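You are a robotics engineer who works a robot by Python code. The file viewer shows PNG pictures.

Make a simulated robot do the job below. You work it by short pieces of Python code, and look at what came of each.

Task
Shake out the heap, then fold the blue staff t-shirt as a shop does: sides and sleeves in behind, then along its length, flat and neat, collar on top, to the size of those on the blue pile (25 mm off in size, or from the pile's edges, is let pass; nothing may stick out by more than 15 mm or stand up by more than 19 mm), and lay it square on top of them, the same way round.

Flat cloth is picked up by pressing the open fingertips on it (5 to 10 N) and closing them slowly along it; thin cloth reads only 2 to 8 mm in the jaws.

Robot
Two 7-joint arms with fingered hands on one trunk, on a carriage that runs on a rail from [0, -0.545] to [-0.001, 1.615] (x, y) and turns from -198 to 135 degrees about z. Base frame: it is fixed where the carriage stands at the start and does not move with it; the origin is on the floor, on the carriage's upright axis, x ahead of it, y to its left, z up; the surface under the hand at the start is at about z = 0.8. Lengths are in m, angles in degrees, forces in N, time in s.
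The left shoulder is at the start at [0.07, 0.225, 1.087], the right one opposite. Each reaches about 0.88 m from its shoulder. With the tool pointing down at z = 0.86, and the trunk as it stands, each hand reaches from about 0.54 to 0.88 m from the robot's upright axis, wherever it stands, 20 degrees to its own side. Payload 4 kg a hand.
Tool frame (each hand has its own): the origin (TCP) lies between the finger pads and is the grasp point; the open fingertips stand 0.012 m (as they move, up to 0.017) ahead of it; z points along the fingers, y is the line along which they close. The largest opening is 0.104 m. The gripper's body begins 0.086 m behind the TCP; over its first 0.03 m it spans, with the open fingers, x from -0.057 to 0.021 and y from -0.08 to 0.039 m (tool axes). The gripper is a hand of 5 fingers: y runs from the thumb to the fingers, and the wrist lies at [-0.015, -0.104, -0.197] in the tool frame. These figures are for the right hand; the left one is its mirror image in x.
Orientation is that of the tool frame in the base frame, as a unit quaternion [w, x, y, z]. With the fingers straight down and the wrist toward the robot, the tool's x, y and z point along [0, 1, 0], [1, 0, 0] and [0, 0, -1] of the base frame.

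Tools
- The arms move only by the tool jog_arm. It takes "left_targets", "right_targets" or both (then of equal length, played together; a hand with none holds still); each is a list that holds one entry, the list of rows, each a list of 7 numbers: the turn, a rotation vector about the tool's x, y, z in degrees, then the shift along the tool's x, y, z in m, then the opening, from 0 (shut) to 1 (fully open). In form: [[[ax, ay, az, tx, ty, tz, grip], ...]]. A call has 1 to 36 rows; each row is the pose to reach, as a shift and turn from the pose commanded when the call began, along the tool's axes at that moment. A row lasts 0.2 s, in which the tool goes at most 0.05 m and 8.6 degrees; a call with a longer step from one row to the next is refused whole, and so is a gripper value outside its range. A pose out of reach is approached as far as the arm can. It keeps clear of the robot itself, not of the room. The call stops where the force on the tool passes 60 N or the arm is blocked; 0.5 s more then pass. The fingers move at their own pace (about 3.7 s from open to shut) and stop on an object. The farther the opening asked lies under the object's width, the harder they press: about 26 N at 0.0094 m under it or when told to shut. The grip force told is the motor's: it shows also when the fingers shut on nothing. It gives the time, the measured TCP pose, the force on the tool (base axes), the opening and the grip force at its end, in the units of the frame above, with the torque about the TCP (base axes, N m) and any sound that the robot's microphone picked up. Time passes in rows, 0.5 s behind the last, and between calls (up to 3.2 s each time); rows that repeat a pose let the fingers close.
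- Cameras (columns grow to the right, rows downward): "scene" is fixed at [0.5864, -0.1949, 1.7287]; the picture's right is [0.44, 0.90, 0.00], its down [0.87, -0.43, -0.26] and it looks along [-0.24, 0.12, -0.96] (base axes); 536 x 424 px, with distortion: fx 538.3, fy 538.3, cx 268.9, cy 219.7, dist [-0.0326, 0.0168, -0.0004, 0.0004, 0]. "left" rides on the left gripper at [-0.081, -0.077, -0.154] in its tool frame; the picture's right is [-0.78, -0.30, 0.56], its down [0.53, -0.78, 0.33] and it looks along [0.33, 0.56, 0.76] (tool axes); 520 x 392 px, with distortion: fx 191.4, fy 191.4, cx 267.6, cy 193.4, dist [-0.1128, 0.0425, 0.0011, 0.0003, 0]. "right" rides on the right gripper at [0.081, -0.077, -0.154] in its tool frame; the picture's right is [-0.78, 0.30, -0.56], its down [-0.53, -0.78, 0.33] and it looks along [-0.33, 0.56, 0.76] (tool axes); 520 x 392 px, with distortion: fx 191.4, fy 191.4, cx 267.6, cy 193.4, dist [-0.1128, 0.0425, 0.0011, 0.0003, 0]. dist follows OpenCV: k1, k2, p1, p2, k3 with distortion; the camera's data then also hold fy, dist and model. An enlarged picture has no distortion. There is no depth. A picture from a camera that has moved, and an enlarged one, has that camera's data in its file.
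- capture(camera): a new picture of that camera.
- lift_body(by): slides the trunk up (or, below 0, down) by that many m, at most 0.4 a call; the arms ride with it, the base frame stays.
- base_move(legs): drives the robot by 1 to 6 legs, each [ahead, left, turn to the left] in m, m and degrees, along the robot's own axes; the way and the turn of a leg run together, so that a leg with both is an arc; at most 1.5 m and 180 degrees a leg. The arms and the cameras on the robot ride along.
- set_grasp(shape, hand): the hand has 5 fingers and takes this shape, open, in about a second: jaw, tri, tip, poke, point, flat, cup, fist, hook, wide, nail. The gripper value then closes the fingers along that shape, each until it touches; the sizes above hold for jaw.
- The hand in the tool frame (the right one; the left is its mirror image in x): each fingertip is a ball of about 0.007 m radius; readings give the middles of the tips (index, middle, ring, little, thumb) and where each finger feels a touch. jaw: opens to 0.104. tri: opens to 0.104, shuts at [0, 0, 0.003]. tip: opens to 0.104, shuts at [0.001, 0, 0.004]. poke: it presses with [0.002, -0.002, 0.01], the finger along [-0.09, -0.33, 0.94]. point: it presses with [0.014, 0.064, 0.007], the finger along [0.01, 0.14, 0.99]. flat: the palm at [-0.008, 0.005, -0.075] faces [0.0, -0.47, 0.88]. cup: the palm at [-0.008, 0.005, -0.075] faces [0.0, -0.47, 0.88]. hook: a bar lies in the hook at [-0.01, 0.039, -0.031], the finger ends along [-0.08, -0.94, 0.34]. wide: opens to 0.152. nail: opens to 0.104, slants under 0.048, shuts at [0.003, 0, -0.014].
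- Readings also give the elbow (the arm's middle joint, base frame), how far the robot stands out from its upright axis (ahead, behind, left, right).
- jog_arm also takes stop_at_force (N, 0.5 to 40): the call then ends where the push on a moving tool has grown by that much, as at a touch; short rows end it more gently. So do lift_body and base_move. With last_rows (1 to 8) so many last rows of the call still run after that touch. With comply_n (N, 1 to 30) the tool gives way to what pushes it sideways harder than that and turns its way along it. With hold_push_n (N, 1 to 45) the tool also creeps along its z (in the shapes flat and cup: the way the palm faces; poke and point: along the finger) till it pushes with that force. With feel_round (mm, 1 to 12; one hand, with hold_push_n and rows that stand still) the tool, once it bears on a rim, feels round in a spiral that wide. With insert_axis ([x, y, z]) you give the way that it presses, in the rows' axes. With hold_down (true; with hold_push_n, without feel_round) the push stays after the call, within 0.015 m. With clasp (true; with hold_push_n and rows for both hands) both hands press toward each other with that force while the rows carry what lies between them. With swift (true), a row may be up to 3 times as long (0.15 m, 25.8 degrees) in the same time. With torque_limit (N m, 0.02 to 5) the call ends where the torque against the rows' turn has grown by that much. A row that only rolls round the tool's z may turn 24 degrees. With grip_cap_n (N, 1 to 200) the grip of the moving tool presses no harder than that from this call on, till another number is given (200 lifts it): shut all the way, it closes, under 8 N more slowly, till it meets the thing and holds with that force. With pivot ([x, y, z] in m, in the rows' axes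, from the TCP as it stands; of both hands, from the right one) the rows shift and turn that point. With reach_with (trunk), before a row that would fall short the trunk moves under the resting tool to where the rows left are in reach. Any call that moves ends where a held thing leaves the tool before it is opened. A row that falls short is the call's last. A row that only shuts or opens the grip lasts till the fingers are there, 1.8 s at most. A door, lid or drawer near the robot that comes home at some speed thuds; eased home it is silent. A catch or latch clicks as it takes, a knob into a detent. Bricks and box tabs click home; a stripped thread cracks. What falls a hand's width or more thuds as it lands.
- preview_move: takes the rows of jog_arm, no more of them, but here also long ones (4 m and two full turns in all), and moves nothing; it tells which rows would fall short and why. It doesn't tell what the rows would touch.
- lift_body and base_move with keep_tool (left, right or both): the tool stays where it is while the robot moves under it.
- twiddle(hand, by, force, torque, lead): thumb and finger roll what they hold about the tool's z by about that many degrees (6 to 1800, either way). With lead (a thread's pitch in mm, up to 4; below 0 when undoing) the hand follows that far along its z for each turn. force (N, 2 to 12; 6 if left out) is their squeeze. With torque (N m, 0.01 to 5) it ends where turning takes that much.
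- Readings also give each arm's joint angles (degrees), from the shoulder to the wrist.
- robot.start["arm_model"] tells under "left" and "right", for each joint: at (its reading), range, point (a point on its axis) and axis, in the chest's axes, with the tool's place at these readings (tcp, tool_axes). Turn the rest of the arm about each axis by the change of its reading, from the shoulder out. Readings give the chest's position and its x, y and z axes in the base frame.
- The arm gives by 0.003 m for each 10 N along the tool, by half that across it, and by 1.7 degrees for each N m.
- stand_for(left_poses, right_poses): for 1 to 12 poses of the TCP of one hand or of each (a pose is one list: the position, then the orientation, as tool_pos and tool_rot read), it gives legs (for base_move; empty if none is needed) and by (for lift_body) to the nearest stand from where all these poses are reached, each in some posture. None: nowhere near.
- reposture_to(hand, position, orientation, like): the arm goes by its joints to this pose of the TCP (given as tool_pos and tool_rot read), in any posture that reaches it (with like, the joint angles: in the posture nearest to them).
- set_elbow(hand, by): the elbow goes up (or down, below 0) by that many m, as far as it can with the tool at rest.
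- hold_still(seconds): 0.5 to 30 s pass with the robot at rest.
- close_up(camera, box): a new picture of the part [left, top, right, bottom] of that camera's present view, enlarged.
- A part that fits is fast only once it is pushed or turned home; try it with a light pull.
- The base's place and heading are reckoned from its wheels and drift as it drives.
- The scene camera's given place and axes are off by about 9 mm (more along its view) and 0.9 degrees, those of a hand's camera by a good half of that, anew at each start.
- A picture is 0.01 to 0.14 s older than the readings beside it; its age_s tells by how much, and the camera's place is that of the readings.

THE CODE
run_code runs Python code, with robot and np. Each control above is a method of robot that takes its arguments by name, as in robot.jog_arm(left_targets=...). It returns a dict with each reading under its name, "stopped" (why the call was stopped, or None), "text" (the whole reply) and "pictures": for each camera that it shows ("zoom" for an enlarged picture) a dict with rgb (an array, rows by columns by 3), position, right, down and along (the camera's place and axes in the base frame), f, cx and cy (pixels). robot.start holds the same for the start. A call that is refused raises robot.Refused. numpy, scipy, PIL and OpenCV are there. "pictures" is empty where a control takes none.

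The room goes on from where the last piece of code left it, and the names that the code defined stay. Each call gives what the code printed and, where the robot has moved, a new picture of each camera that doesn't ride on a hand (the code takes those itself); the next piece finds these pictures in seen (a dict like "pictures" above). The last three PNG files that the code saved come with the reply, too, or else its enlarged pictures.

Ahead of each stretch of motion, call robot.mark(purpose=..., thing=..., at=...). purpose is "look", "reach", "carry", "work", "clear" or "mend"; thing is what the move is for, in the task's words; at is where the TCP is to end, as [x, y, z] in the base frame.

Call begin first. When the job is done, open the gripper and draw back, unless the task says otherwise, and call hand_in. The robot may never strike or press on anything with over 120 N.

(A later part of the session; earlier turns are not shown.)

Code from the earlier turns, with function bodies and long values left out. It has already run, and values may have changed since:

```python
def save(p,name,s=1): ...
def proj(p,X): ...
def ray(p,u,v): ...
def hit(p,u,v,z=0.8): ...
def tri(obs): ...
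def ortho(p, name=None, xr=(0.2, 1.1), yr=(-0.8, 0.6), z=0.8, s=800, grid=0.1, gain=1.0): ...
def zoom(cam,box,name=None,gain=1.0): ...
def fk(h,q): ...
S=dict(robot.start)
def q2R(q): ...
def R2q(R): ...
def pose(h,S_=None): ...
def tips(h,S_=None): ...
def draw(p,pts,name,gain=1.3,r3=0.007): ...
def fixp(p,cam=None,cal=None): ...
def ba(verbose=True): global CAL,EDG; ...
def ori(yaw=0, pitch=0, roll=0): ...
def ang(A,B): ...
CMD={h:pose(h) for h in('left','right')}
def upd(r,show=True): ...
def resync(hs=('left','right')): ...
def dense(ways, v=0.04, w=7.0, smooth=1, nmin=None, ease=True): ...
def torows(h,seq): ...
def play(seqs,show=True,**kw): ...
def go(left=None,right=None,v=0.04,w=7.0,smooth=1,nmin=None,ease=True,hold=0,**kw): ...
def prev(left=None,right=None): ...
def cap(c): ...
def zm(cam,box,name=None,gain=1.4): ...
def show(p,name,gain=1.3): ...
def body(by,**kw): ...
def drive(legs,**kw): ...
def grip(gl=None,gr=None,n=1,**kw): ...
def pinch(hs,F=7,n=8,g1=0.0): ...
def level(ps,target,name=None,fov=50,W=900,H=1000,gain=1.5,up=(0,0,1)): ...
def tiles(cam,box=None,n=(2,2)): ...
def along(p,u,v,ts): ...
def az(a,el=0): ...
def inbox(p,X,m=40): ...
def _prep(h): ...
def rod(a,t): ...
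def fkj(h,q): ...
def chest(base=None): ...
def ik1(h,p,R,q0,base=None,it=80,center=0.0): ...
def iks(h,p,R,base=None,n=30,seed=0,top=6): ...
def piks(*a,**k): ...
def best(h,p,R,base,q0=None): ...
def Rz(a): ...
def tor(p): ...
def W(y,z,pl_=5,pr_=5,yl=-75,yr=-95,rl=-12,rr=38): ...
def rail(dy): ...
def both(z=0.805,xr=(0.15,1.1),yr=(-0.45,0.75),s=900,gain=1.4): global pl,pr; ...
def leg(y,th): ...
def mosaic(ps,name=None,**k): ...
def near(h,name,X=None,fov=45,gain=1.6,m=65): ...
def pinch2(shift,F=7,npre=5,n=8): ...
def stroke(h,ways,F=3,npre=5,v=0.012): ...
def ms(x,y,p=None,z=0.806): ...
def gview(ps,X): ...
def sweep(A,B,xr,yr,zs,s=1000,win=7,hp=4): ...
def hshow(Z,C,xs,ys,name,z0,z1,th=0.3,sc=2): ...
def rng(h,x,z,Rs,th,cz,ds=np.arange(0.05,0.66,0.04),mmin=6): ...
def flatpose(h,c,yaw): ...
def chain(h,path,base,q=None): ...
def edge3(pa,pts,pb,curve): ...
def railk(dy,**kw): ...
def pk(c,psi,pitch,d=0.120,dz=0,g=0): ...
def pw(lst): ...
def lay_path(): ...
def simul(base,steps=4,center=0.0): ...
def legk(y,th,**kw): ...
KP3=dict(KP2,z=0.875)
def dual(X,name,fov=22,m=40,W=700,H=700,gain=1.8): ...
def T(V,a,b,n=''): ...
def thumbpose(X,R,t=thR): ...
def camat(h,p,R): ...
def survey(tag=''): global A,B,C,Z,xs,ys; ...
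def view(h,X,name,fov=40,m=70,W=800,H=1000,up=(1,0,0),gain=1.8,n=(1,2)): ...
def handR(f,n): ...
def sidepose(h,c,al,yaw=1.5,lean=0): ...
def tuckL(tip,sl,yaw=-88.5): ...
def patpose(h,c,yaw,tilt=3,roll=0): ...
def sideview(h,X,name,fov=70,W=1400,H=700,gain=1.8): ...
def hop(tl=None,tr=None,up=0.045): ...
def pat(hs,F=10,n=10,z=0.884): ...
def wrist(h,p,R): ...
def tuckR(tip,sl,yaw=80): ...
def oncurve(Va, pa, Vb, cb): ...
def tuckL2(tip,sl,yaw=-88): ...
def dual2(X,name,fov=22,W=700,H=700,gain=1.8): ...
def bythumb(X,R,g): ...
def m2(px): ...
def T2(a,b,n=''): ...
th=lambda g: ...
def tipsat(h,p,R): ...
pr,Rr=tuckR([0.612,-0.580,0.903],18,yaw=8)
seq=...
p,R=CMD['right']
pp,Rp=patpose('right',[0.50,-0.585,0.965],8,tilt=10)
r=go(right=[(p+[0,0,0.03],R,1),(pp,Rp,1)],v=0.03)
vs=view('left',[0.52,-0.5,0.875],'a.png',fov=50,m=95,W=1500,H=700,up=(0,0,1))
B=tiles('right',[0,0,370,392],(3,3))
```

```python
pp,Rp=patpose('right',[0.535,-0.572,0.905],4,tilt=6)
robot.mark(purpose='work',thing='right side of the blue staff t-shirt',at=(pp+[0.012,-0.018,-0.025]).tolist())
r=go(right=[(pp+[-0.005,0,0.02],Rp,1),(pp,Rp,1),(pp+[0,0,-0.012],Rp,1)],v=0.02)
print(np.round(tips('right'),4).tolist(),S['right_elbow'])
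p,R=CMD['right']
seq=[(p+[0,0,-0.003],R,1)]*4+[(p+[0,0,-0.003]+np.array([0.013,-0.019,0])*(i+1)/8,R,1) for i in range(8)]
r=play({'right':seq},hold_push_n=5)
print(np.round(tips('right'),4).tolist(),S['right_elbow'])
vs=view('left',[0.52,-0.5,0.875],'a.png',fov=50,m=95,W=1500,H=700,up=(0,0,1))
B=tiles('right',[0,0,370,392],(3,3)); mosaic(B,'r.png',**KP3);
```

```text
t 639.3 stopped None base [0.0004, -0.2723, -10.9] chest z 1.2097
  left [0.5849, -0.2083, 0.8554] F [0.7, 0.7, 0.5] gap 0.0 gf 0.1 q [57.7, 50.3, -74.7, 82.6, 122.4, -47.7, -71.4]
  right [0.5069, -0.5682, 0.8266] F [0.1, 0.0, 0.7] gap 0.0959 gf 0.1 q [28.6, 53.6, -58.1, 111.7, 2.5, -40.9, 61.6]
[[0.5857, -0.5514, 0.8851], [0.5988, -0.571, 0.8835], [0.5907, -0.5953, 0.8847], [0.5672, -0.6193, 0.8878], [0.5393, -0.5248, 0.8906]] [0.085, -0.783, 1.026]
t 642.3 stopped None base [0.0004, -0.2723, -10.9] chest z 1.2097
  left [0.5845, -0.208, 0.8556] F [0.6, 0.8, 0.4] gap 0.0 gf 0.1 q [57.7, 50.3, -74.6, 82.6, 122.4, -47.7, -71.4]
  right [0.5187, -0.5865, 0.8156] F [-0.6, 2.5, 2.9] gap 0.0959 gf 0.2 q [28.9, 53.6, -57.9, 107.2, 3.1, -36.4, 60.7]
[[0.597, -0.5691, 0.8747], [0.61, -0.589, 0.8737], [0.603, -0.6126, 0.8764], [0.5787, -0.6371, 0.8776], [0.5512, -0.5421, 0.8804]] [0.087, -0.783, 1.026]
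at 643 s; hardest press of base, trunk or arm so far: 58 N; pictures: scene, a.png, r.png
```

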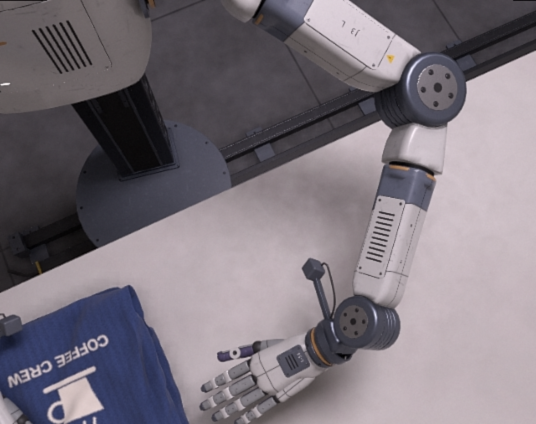

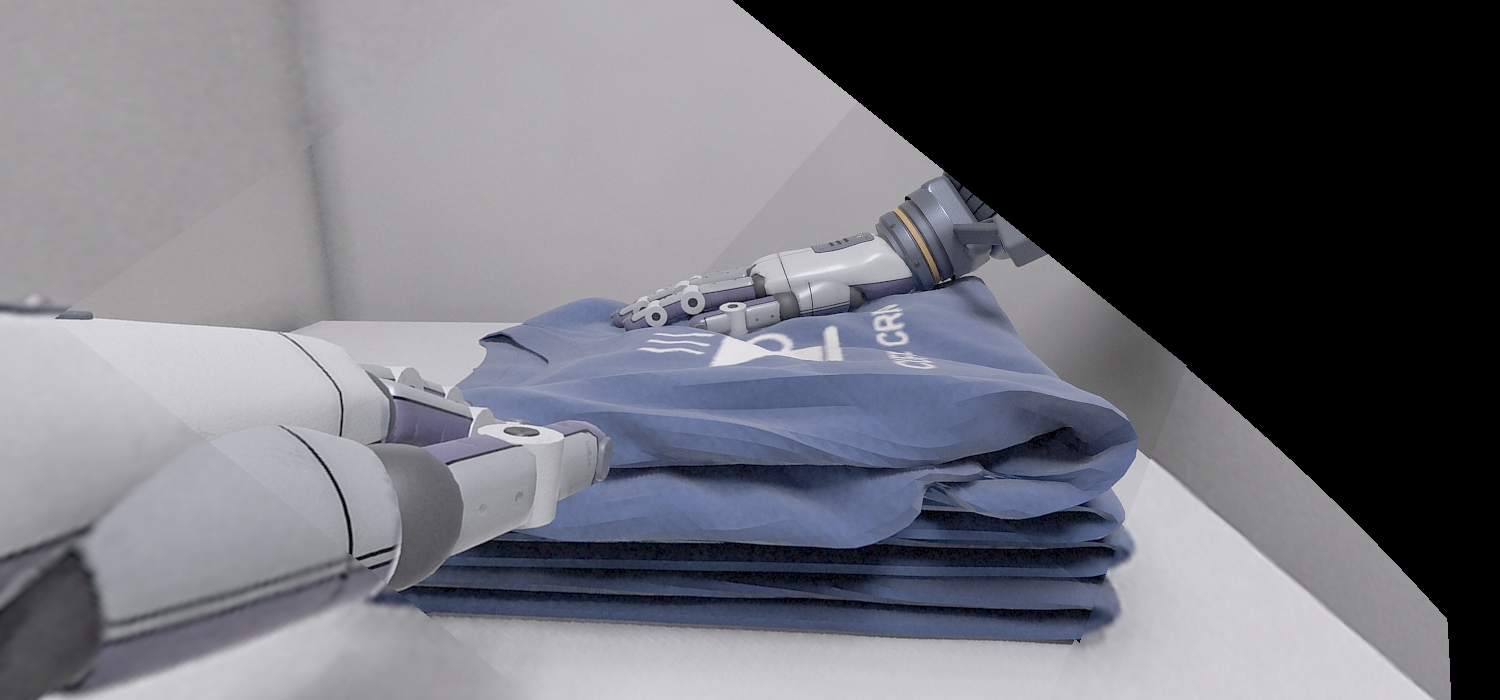

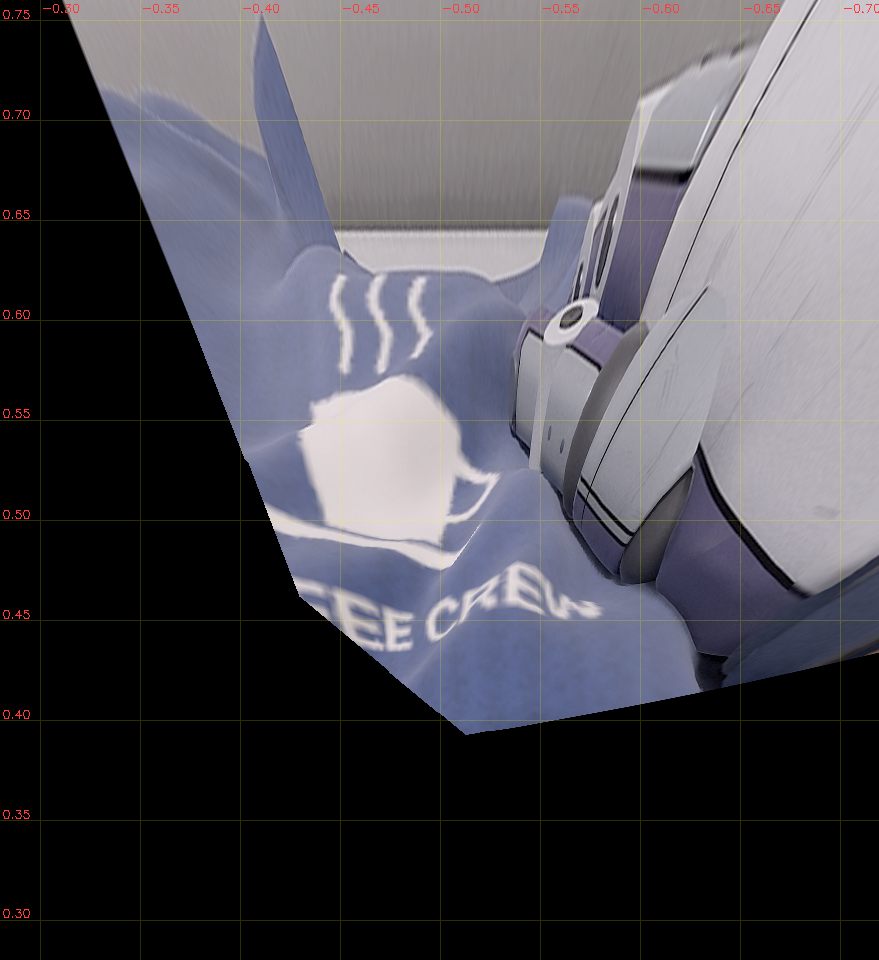

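```python
p,R=CMD['right']
r=play({'right':[(p,R,1)]*7},hold_push_n=10,hold_down=True)
print(np.round(tips('right')[:,2],4))
def scoop(x,yend=-0.378,zin=0.871,z0=0.857,y0=-0.318,out=True,sl=12):
    pts=[(y0,z0),(-0.329,z0+0.003),(-0.338,0.866),(-0.346,zin),(-0.356,zin)]
    y=-0.356
    while y>yend+1e-4: y=max(yend,y-0.007); pts.append((y,zin))
    return [(*tuckL([x,y,z],sl),1) for y,z in pts]
robot.mark(purpose='work',thing='left edge of the blue staff t-shirt',at=tuckL([0.59,-0.378,0.871],12)[0].tolist())
seq=[(*tuckL(t,12),1) for t in([0.596,-0.306,0.893],[0.592,-0.308,0.875],[0.59,-0.312,0.861])]+scoop(0.59)
r=play({'left':seq})
print(np.round(tips('left'),4).tolist())
vs=view('left',[0.49,-0.345,0.865],'a.png',fov=55,m=110,W=1500,H=700,up=(0,0,1))
mosaic(tiles('scene',[0,260,220,424],(2,2)),'s.png',**KP3);
```

```text
t 644.7 stopped None base [0.0004, -0.2723, -10.9] chest z 1.2097
  left [0.5842, -0.2078, 0.8557] F [0.7, 0.8, 0.5] gap 0.0 gf 0.0 q [57.7, 50.3, -74.6, 82.6, 122.4, -47.7, -71.4]
  right [0.5194, -0.5863, 0.8119] F [0.9, 2.1, 9.0] gap 0.0 gf 0.1 q [27.6, 53.0, -57.1, 106.5, 1.0, -35.4, 61.7]
[0.8723 0.8717 0.8725 0.8746 0.8774]
t 648.6 stopped None base [0.0004, -0.2723, -10.9] chest z 1.2099
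  left [0.5753, -0.2814, 0.8217] F [0.8, 1.0, 1.3] gap 0.0 gf 0.0 q [56.9, 41.0, -77.9, 79.8, 117.1, -41.0, -66.9]
  right [0.5199, -0.5863, 0.8123] F [1.3, 1.6, 9.7] gap 0.0 gf 0.0 q [27.3, 52.8, -56.8, 106.4, 0.4, -35.3, 61.9]
[[0.5671, -0.3661, 0.8669], [0.589, -0.3773, 0.8695], [0.6114, -0.3675, 0.8719], [0.6316, -0.3414, 0.877], [0.5366, -0.3241, 0.8832]]
at 651 s; hardest press of base, trunk or arm so far: 58 N; pictures: scene, a.png, s.png
```

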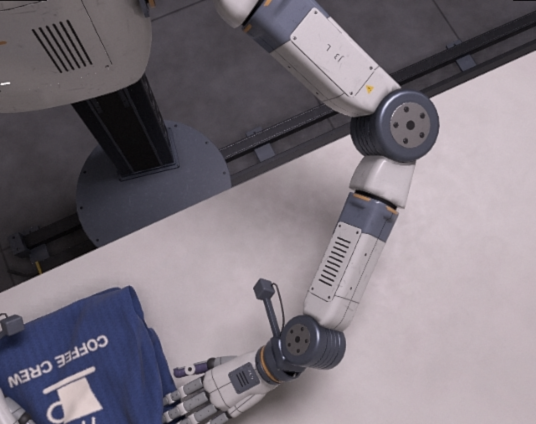

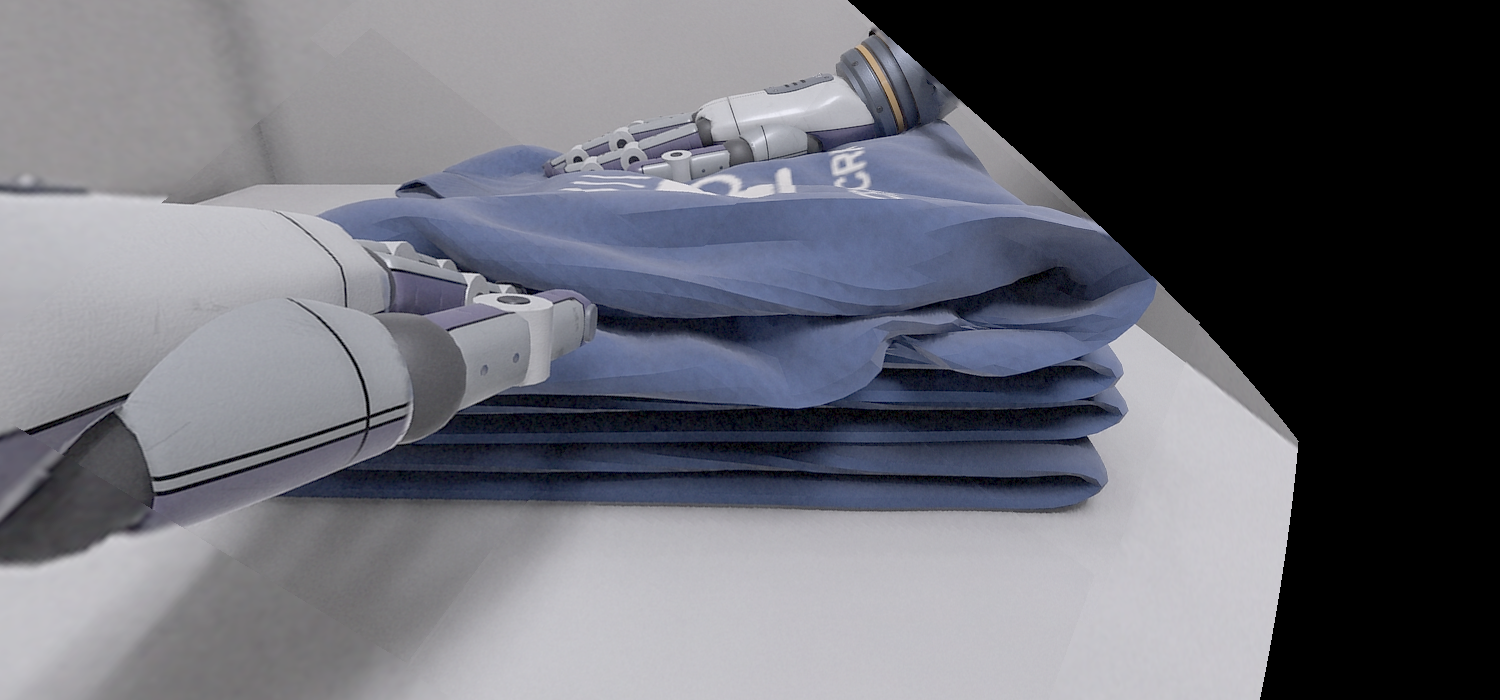

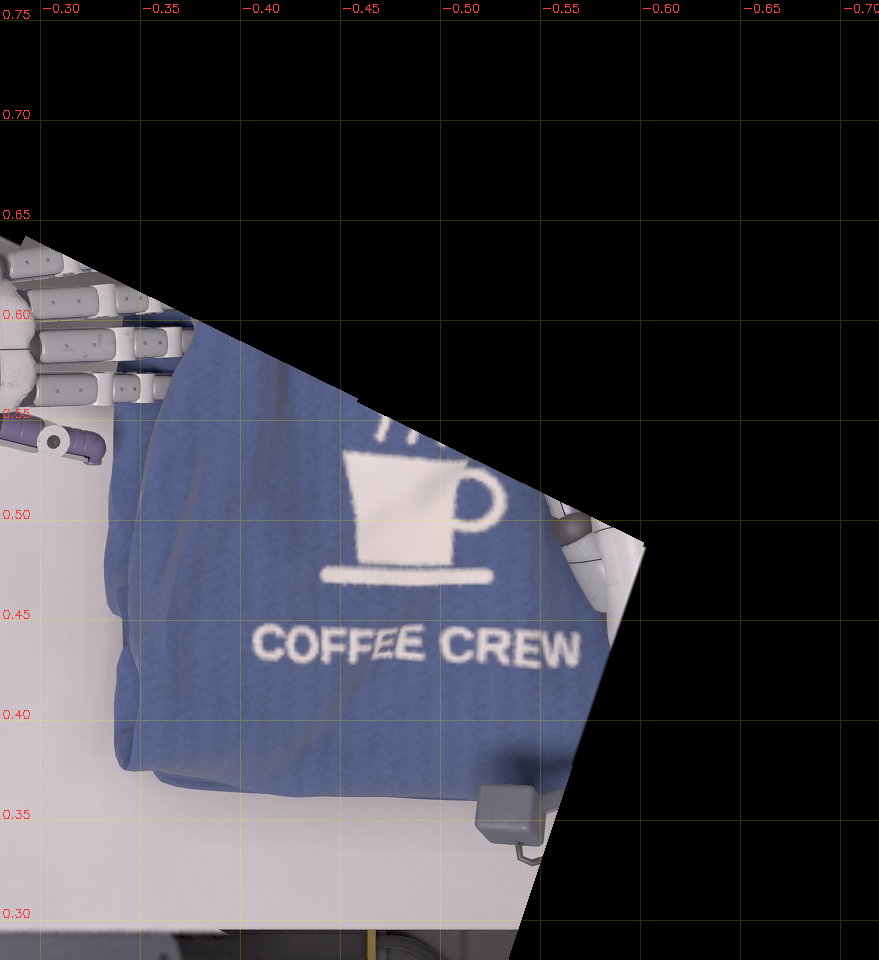

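```python
p,R=CMD['left']
r=play({'left':[(p+[0,0.006,0.001],R,1),(p+[0,0.012,0.001],R,1)]},show=False)
p,R=CMD['left']
seq=[(p+[0,0,-0.002],R,1)]+[(p+[0,0,-0.003],R,1)]*3+[(p+[0,-0.026*(i+1)/7,-0.003],R,1) for i in range(7)]
r=play({'left':seq},hold_push_n=3.5)
print(np.round(tips('left'),4).tolist())
vs=view('left',[0.49,-0.345,0.865],'a.png',fov=55,m=110,W=1500,H=700,up=(0,0,1))
mosaic(tiles('scene',[0,260,220,424],(2,2)),'s.png',**KP3);
```

```text
t 655.0 stopped None base [0.0004, -0.2723, -10.9] chest z 1.2099
  left [0.5753, -0.2941, 0.8158] F [0.6, 2.6, 4.6] gap 0.0 gf 0.0 q [55.6, 39.1, -76.9, 78.6, 116.3, -40.1, -67.2]
  right [0.5196, -0.5865, 0.8121] F [0.5, 0.9, 9.0] gap 0.0959 gf 0.1 q [27.3, 52.8, -56.8, 106.3, 0.4, -35.3, 61.9]
[[0.5654, -0.3786, 0.8679], [0.5881, -0.3887, 0.8665], [0.6108, -0.378, 0.8682], [0.6314, -0.3529, 0.8725], [0.5364, -0.336, 0.8777]]
at 656 s; hardest press of base, trunk or arm so far: 58 N; pictures: scene, a.png, s.png
```

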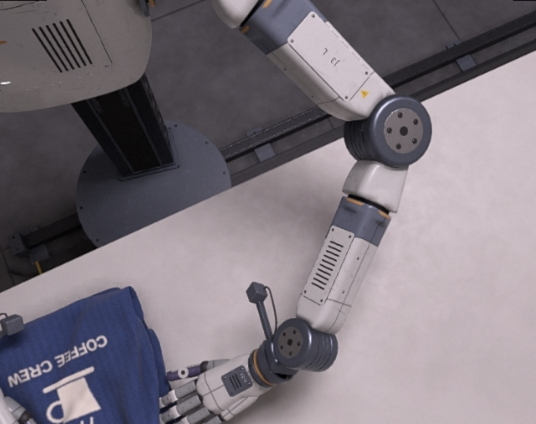

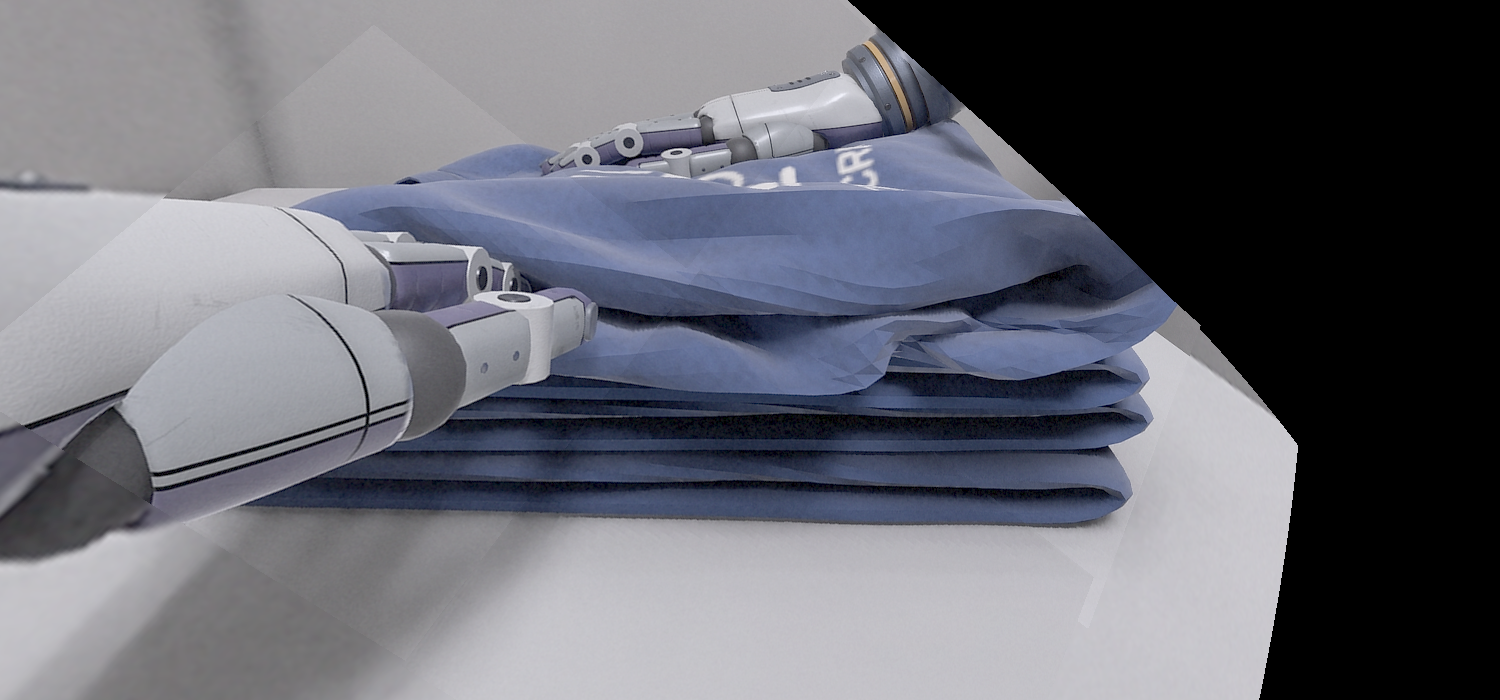

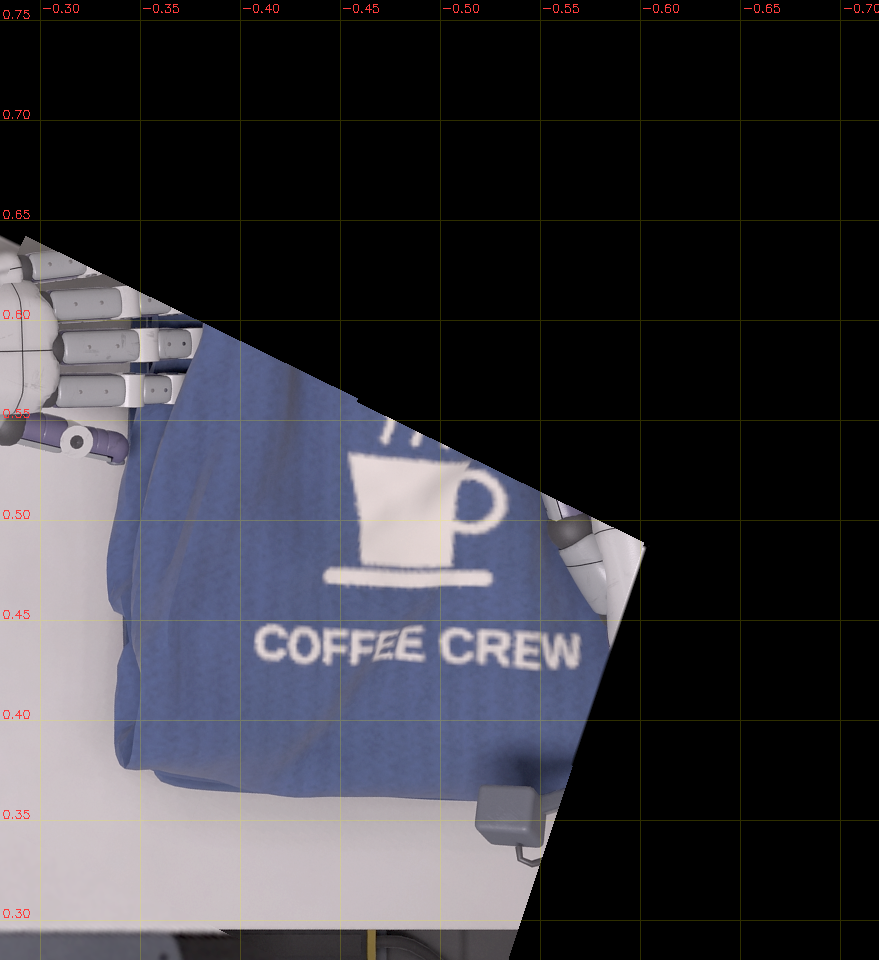

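```python
robot.mark(purpose='work',thing='left edge of the blue staff t-shirt',at=tuckL([0.495,-0.385,0.868],12)[0].tolist())
p,R=CMD['left']
seq=[(p+[0,0,0.006],R,1),(p+[0,0.002,0.012],R,1),(p+[0,0.014,0.014],R,1),(p+[0,0.03,0.014],R,1),(p+[-0.002,0.048,0.013],R,1),(p+[-0.01,0.064,0.012],R,1),(p+[-0.035,0.072,0.008],R,1),(p+[-0.065,0.072,0.004],R,1),(p+[-0.087,0.069,0.002],R,1),(p+[-0.093,0.066,0.002],R,1)]
r=play({'left':seq}); resync(['left'])
print(np.round(tips('left'),4).tolist())
vs=view('left',[0.47,-0.345,0.865],'a.png',fov=55,m=110,W=1500,H=700,up=(0,0,1))
mosaic(tiles('scene',[0,260,220,424],(2,2)),'s.png',**KP3);
```

```text
t 658.2 stopped None base [0.0004, -0.2723, -10.9] chest z 1.2092
  left [0.4825, -0.2272, 0.8168] F [0.9, 0.5, 0.8] gap 0.0 gf 0.0 q [50.4, 56.6, -79.6, 101.9, 111.9, -32.4, -62.2]
  right [0.5201, -0.5868, 0.8121] F [0.1, 0.6, 9.7] gap 0.0959 gf 0.0 q [27.4, 52.9, -56.8, 106.5, 0.5, -35.3, 61.9]
[[0.4727, -0.3127, 0.8674], [0.4968, -0.3224, 0.866], [0.5181, -0.312, 0.8676], [0.5388, -0.287, 0.8723], [0.4437, -0.2702, 0.878]]
at 658 s; hardest press of base, trunk or arm so far: 58 N; pictures: scene, a.png, s.png
```

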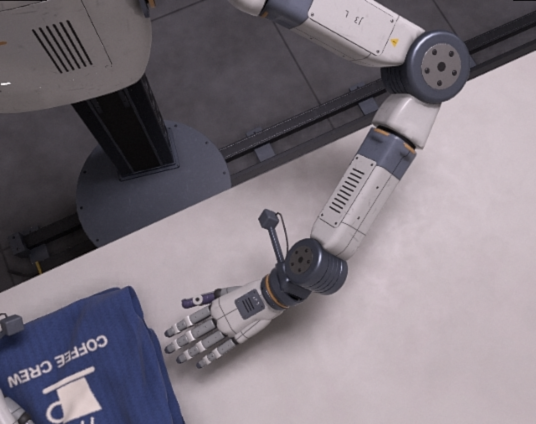

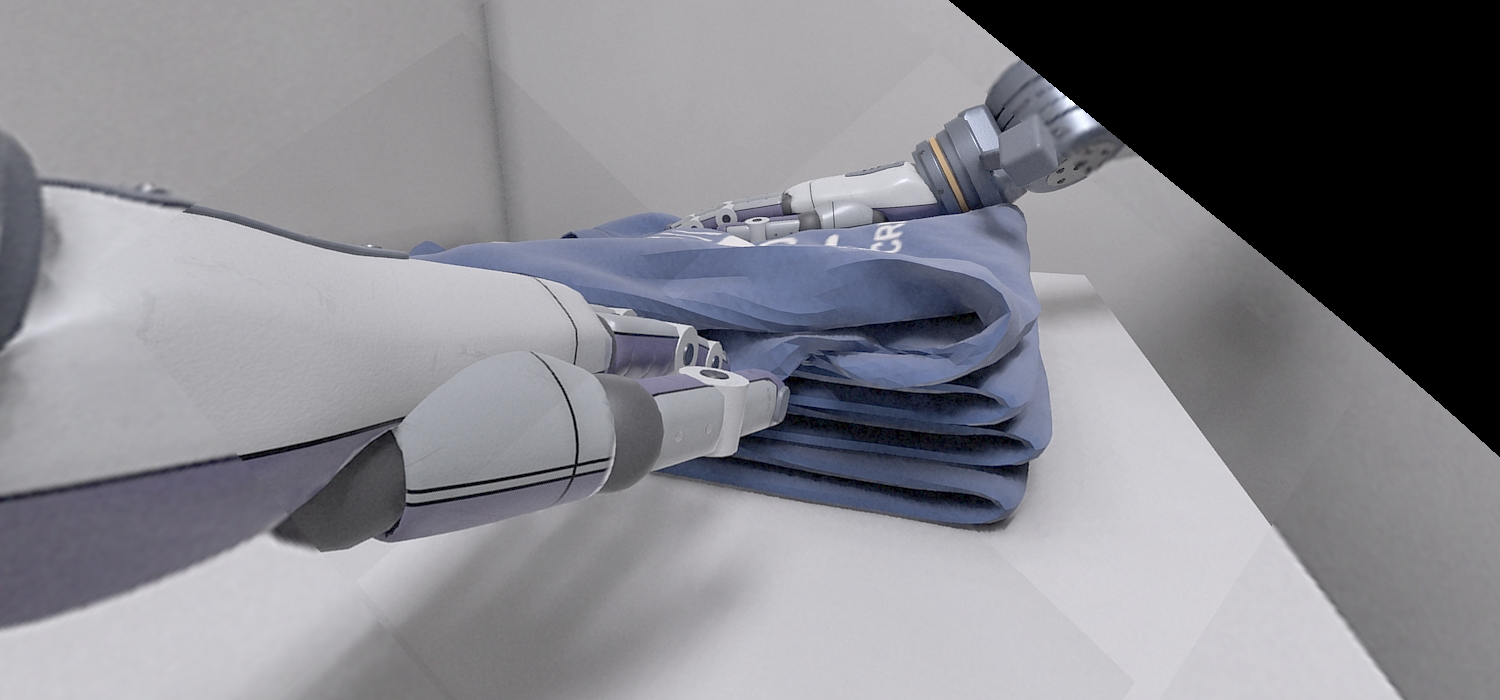

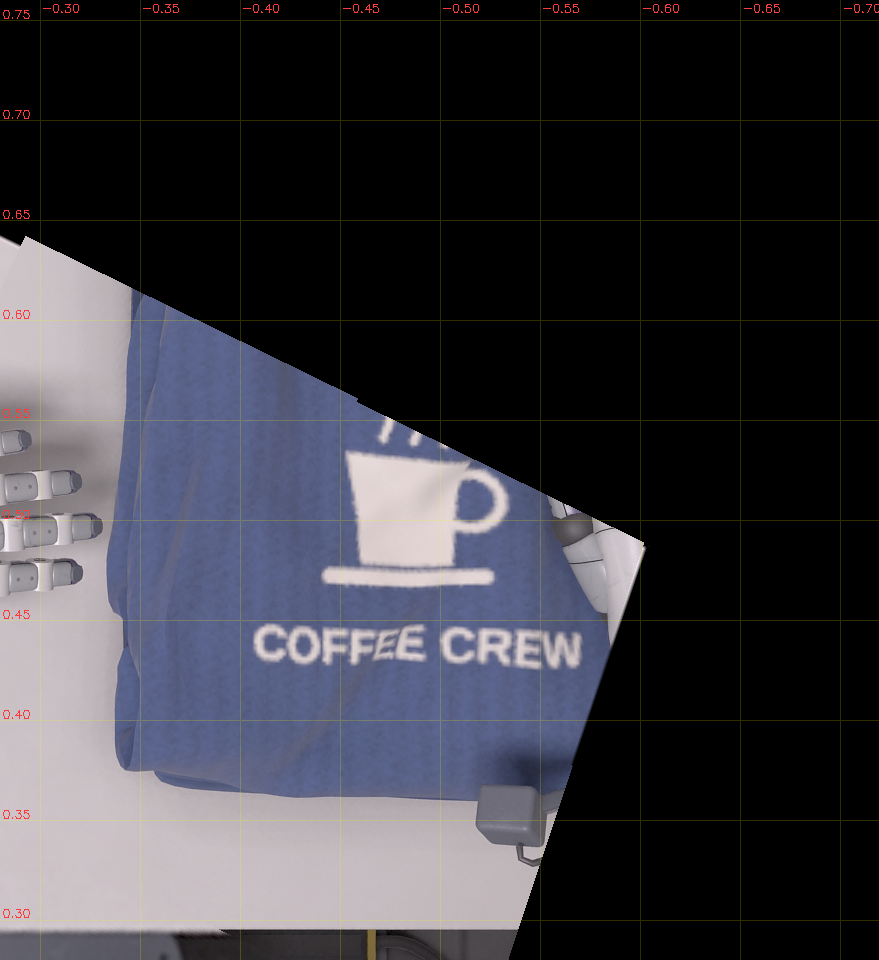

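```python
x=0.492
seq=[(*tuckL([x,y,z],12),1) for y,z in[(-0.318,0.858),(-0.322,0.852),(-0.330,0.854),(-0.338,0.860),(-0.346,0.867),(-0.355,0.870),(-0.364,0.869)]]
r=play({'left':seq})
print(np.round(tips('left'),4).tolist())
p,R=CMD['left']
seq=[(p+[0,0,-0.001],R,1)]*3+[(p+[0,-0.032*(i+1)/8,-0.001],R,1) for i in range(8)]
r=play({'left':seq},hold_push_n=3.0)
print(np.round(tips('left'),4).tolist())
vs=view('left',[0.45,-0.345,0.865],'a.png',fov=65,m=120,W=1500,H=700,up=(0,0,1))
mosaic(tiles('scene',[0,260,220,424],(2,2)),'s.png',**KP3);
```

```text
t 660.2 stopped None base [0.0004, -0.2723, -10.9] chest z 1.2091
  left [0.479, -0.2673, 0.8209] F [0.8, 1.2, 0.4] gap 0.0 gf 0.1 q [53.0, 51.9, -82.1, 102.4, 104.4, -30.3, -52.6]
  right [0.52, -0.5865, 0.8118] F [0.8, 0.6, 9.5] gap 0.0959 gf 0.1 q [27.4, 52.9, -56.8, 106.5, 0.6, -35.4, 61.9]
[[0.4693, -0.3527, 0.8717], [0.4934, -0.3625, 0.8702], [0.5147, -0.3521, 0.8718], [0.5353, -0.327, 0.8764], [0.4403, -0.3101, 0.8823]]
t 663.1 stopped None base [0.0004, -0.2723, -10.9] chest z 1.2092
  left [0.4779, -0.2978, 0.8168] F [0.7, 3.4, 5.0] gap 0.0959 gf 0.0 q [53.4, 47.4, -82.9, 100.6, 100.9, -29.2, -48.8]
  right [0.5197, -0.5865, 0.8122] F [0.5, 0.5, 9.4] gap 0.0959 gf 0.0 q [27.4, 52.9, -56.9, 106.4, 0.7, -35.3, 61.9]
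[[0.4674, -0.3825, 0.8684], [0.4911, -0.3939, 0.867], [0.5126, -0.3832, 0.8683], [0.5337, -0.3574, 0.873], [0.4388, -0.3397, 0.8786]]
at 663 s; hardest press of base, trunk or arm so far: 58 N; pictures: scene, a.png, s.png
```

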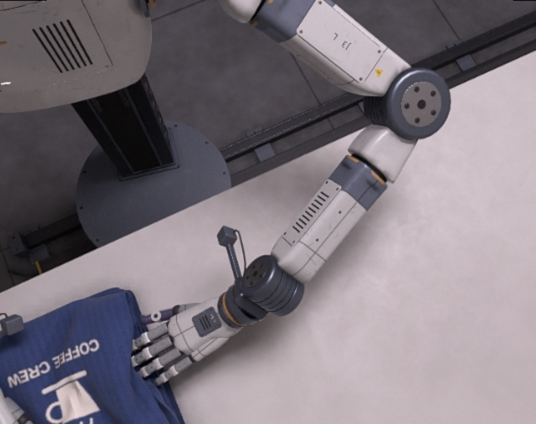

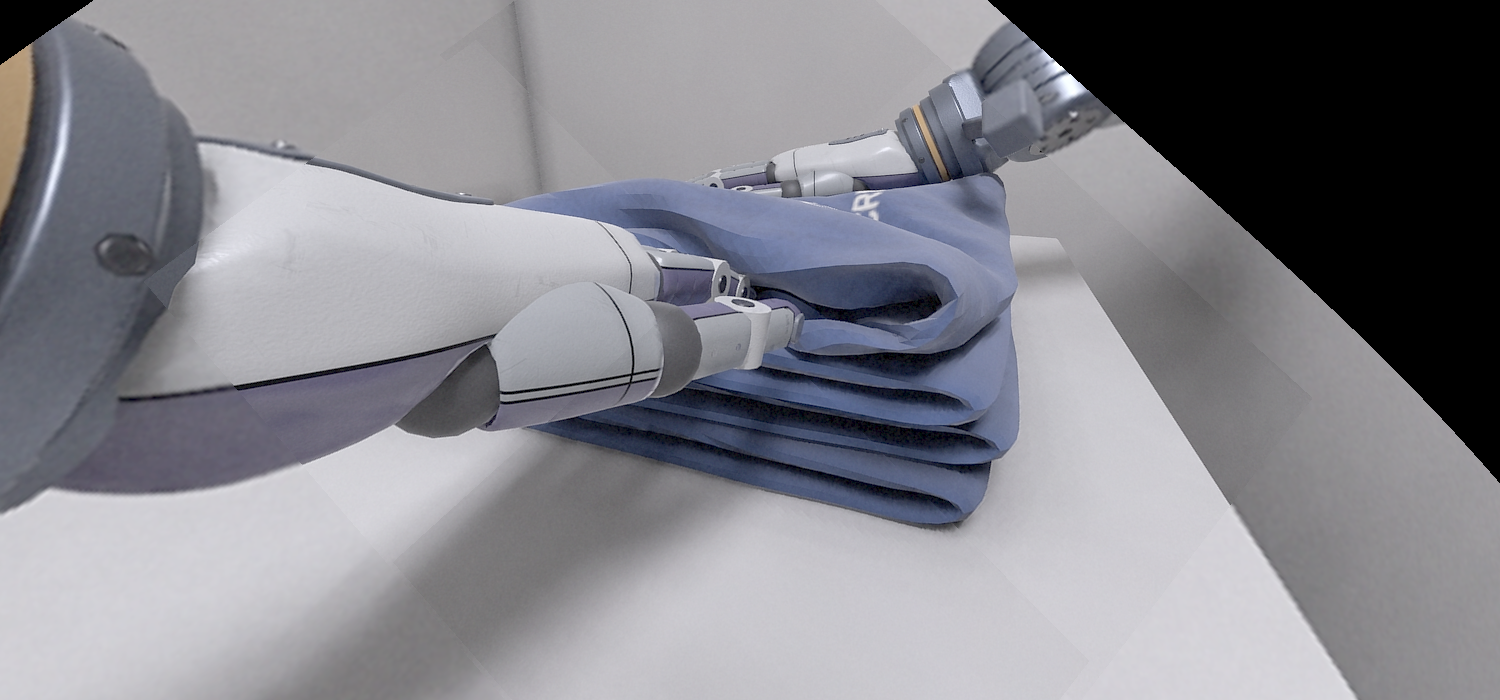

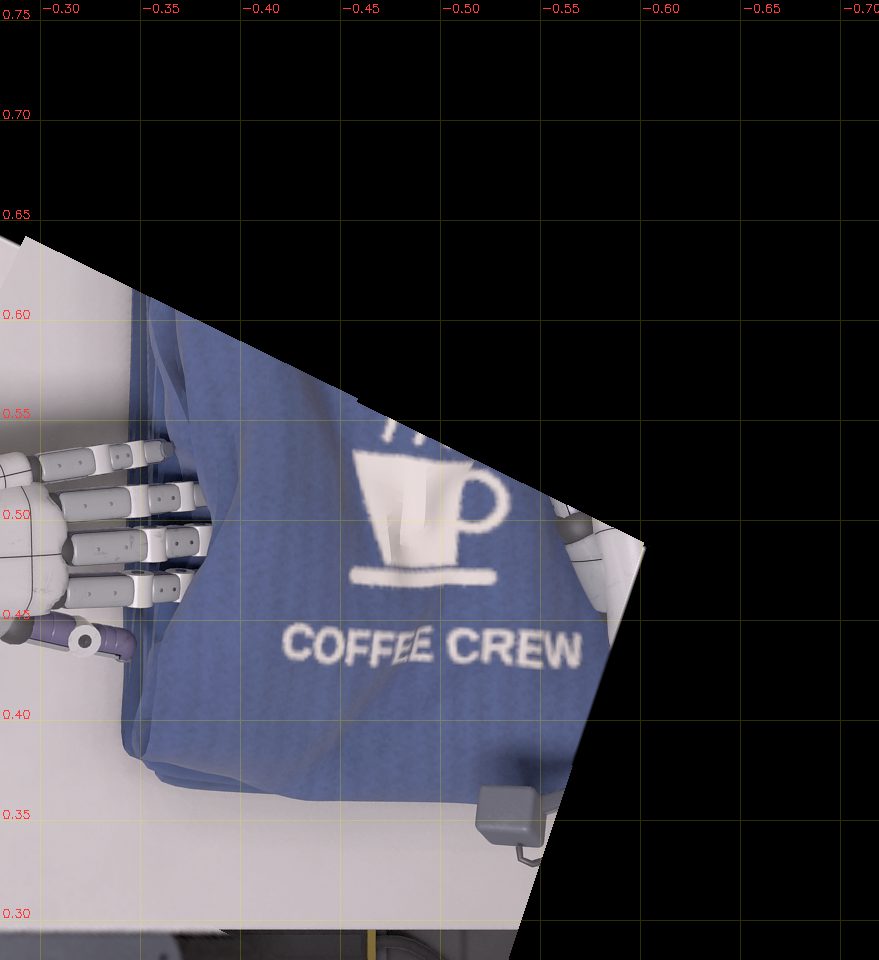

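```python
robot.mark(purpose='work',thing='left edge of the blue staff t-shirt',at=tuckL([0.41,-0.375,0.868],12)[0].tolist())
p,R=CMD['left']
seq=[(p+d,R,1) for d in np.array([[0,0,0.006],[0,0.002,0.013],[0,0.014,0.017],[0,0.03,0.018],[0,0.05,0.018],[-0.005,0.068,0.017],[-0.03,0.078,0.016],[-0.06,0.078,0.015],[-0.076,0.076,0.014],[-0.08,0.074,0.014]])]
r=play({'left':seq}); resync(['left'])
print(np.round(tips('left'),4).tolist())
vs=view('left',[0.45,-0.345,0.865],'a.png',fov=65,m=120,W=1500,H=700,up=(0,0,1))
mosaic(tiles('scene',[0,260,220,424],(2,2)),'s.png',**KP3);
```

```text
t 665.6 stopped None base [0.0004, -0.2723, -10.9] chest z 1.2091
  left [0.3985, -0.2245, 0.8298] F [0.6, 0.8, 0.6] gap 0.0 gf 0.1 q [48.9, 64.2, -84.7, 118.8, 96.0, -24.7, -46.5]
  right [0.5199, -0.5866, 0.8119] F [0.1, 0.7, 9.7] gap 0.0959 gf 0.1 q [27.4, 52.9, -56.9, 106.4, 0.7, -35.3, 61.9]
[[0.3896, -0.3093, 0.876], [0.4113, -0.3218, 0.8789], [0.4332, -0.3108, 0.88], [0.4543, -0.285, 0.885], [0.3594, -0.2674, 0.8909]]
at 666 s; hardest press of base, trunk or arm so far: 58 N; pictures: scene, a.png, s.png
```

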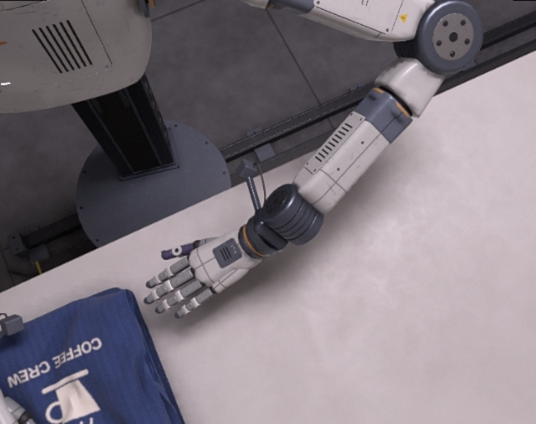

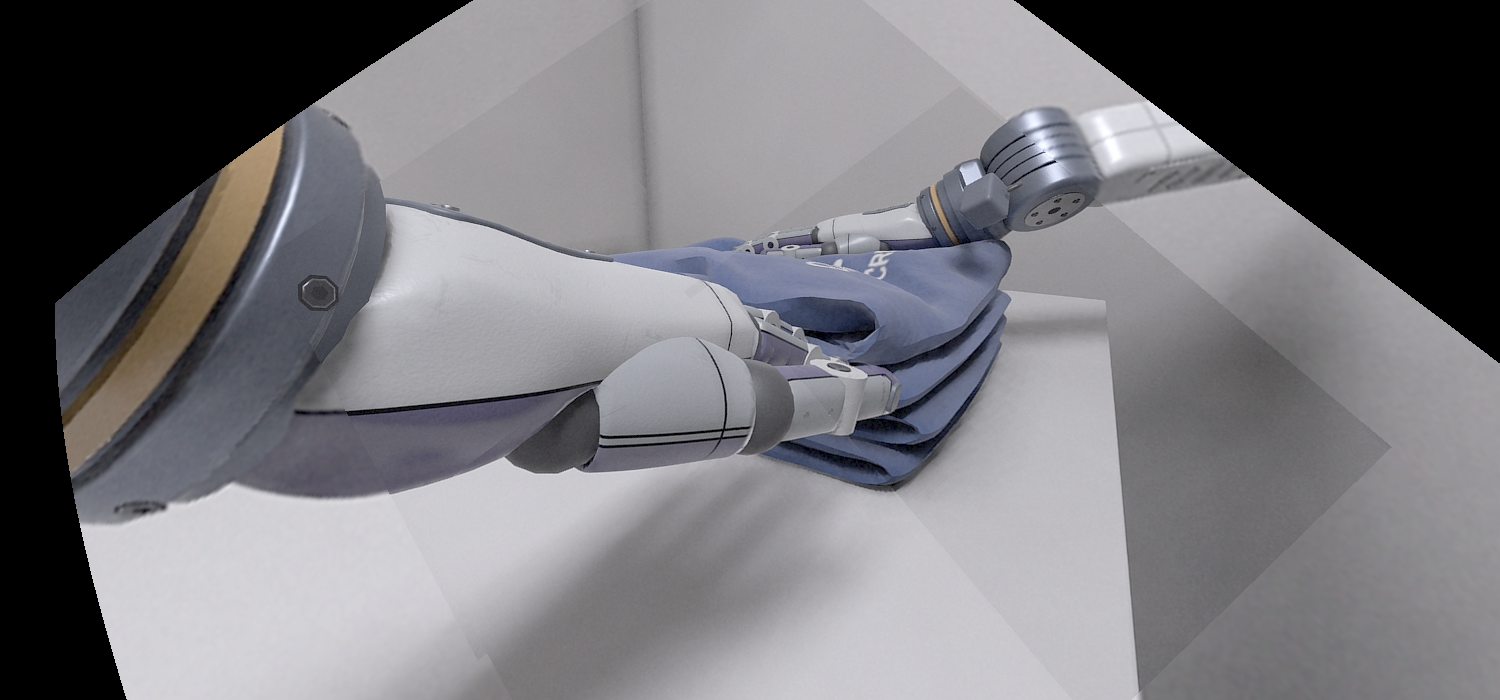

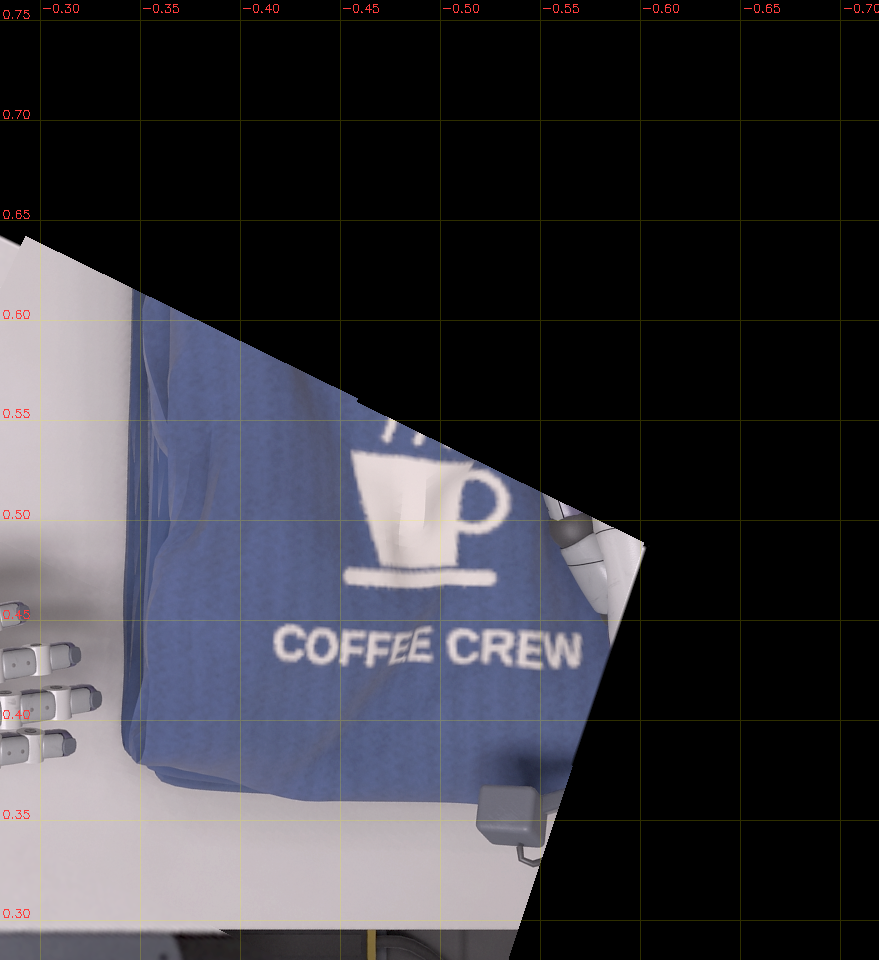

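```python
t1=patpose('left',[0.415,-0.385,0.915],-86,tilt=4)
robot.mark(purpose='work',thing='left side of the blue staff t-shirt',at=(t1[0]-[0,0,0.035]).tolist())
p,R=CMD['left']
r=go(left=[(p+[0,0.004,0.045],R,1),(t1[0]+[0,0.02,0.012],t1[1],1),(*t1,1)],v=0.025,w=5)
print(np.round(tips('left'),4).tolist())
r=pat(['left'],F=11,n=10,z=0.882)
mosaic(tiles('scene',[0,260,220,424],(2,2)),'s.png',**KP3);
```

```text
t 668.6 stopped None base [0.0004, -0.2723, -10.9] chest z 1.2088
  left [0.4071, -0.3602, 0.8476] F [0.8, 1.1, 0.7] gap 0.0 gf 0.0 q [48.4, 44.9, -82.3, 114.1, 66.8, -21.6, -14.1]
  right [0.5199, -0.5867, 0.8118] F [-0.7, 0.5, 9.5] gap 0.0959 gf 0.0 q [27.4, 52.9, -56.9, 106.5, 0.6, -35.4, 61.9]
[[0.4015, -0.4376, 0.9051], [0.4241, -0.4492, 0.9094], [0.4454, -0.437, 0.9091], [0.4652, -0.4098, 0.9107], [0.3695, -0.3963, 0.9138]]
t 671.2 stopped None base [0.0004, -0.2723, -10.9] chest z 1.2089
  left [0.4074, -0.3613, 0.8096] F [0.9, -0.2, 10.0] gap 0.0 gf 0.1 q [47.0, 43.6, -86.5, 108.7, 71.6, -14.5, -22.6]
  right [0.5195, -0.587, 0.8115] F [0.3, 1.0, 9.4] gap 0.0 gf 0.1 q [27.4, 52.9, -56.8, 106.4, 0.7, -35.3, 61.8]
left tips z [0.872 0.874 0.874 0.875 0.875] F [1.08, 0.65, 7.64] [[-0.0092, 0.0102, 0.012], None, None, None, None]
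at 672 s; hardest press of base, trunk or arm so far: 58 N; pictures: scene, s.png
```

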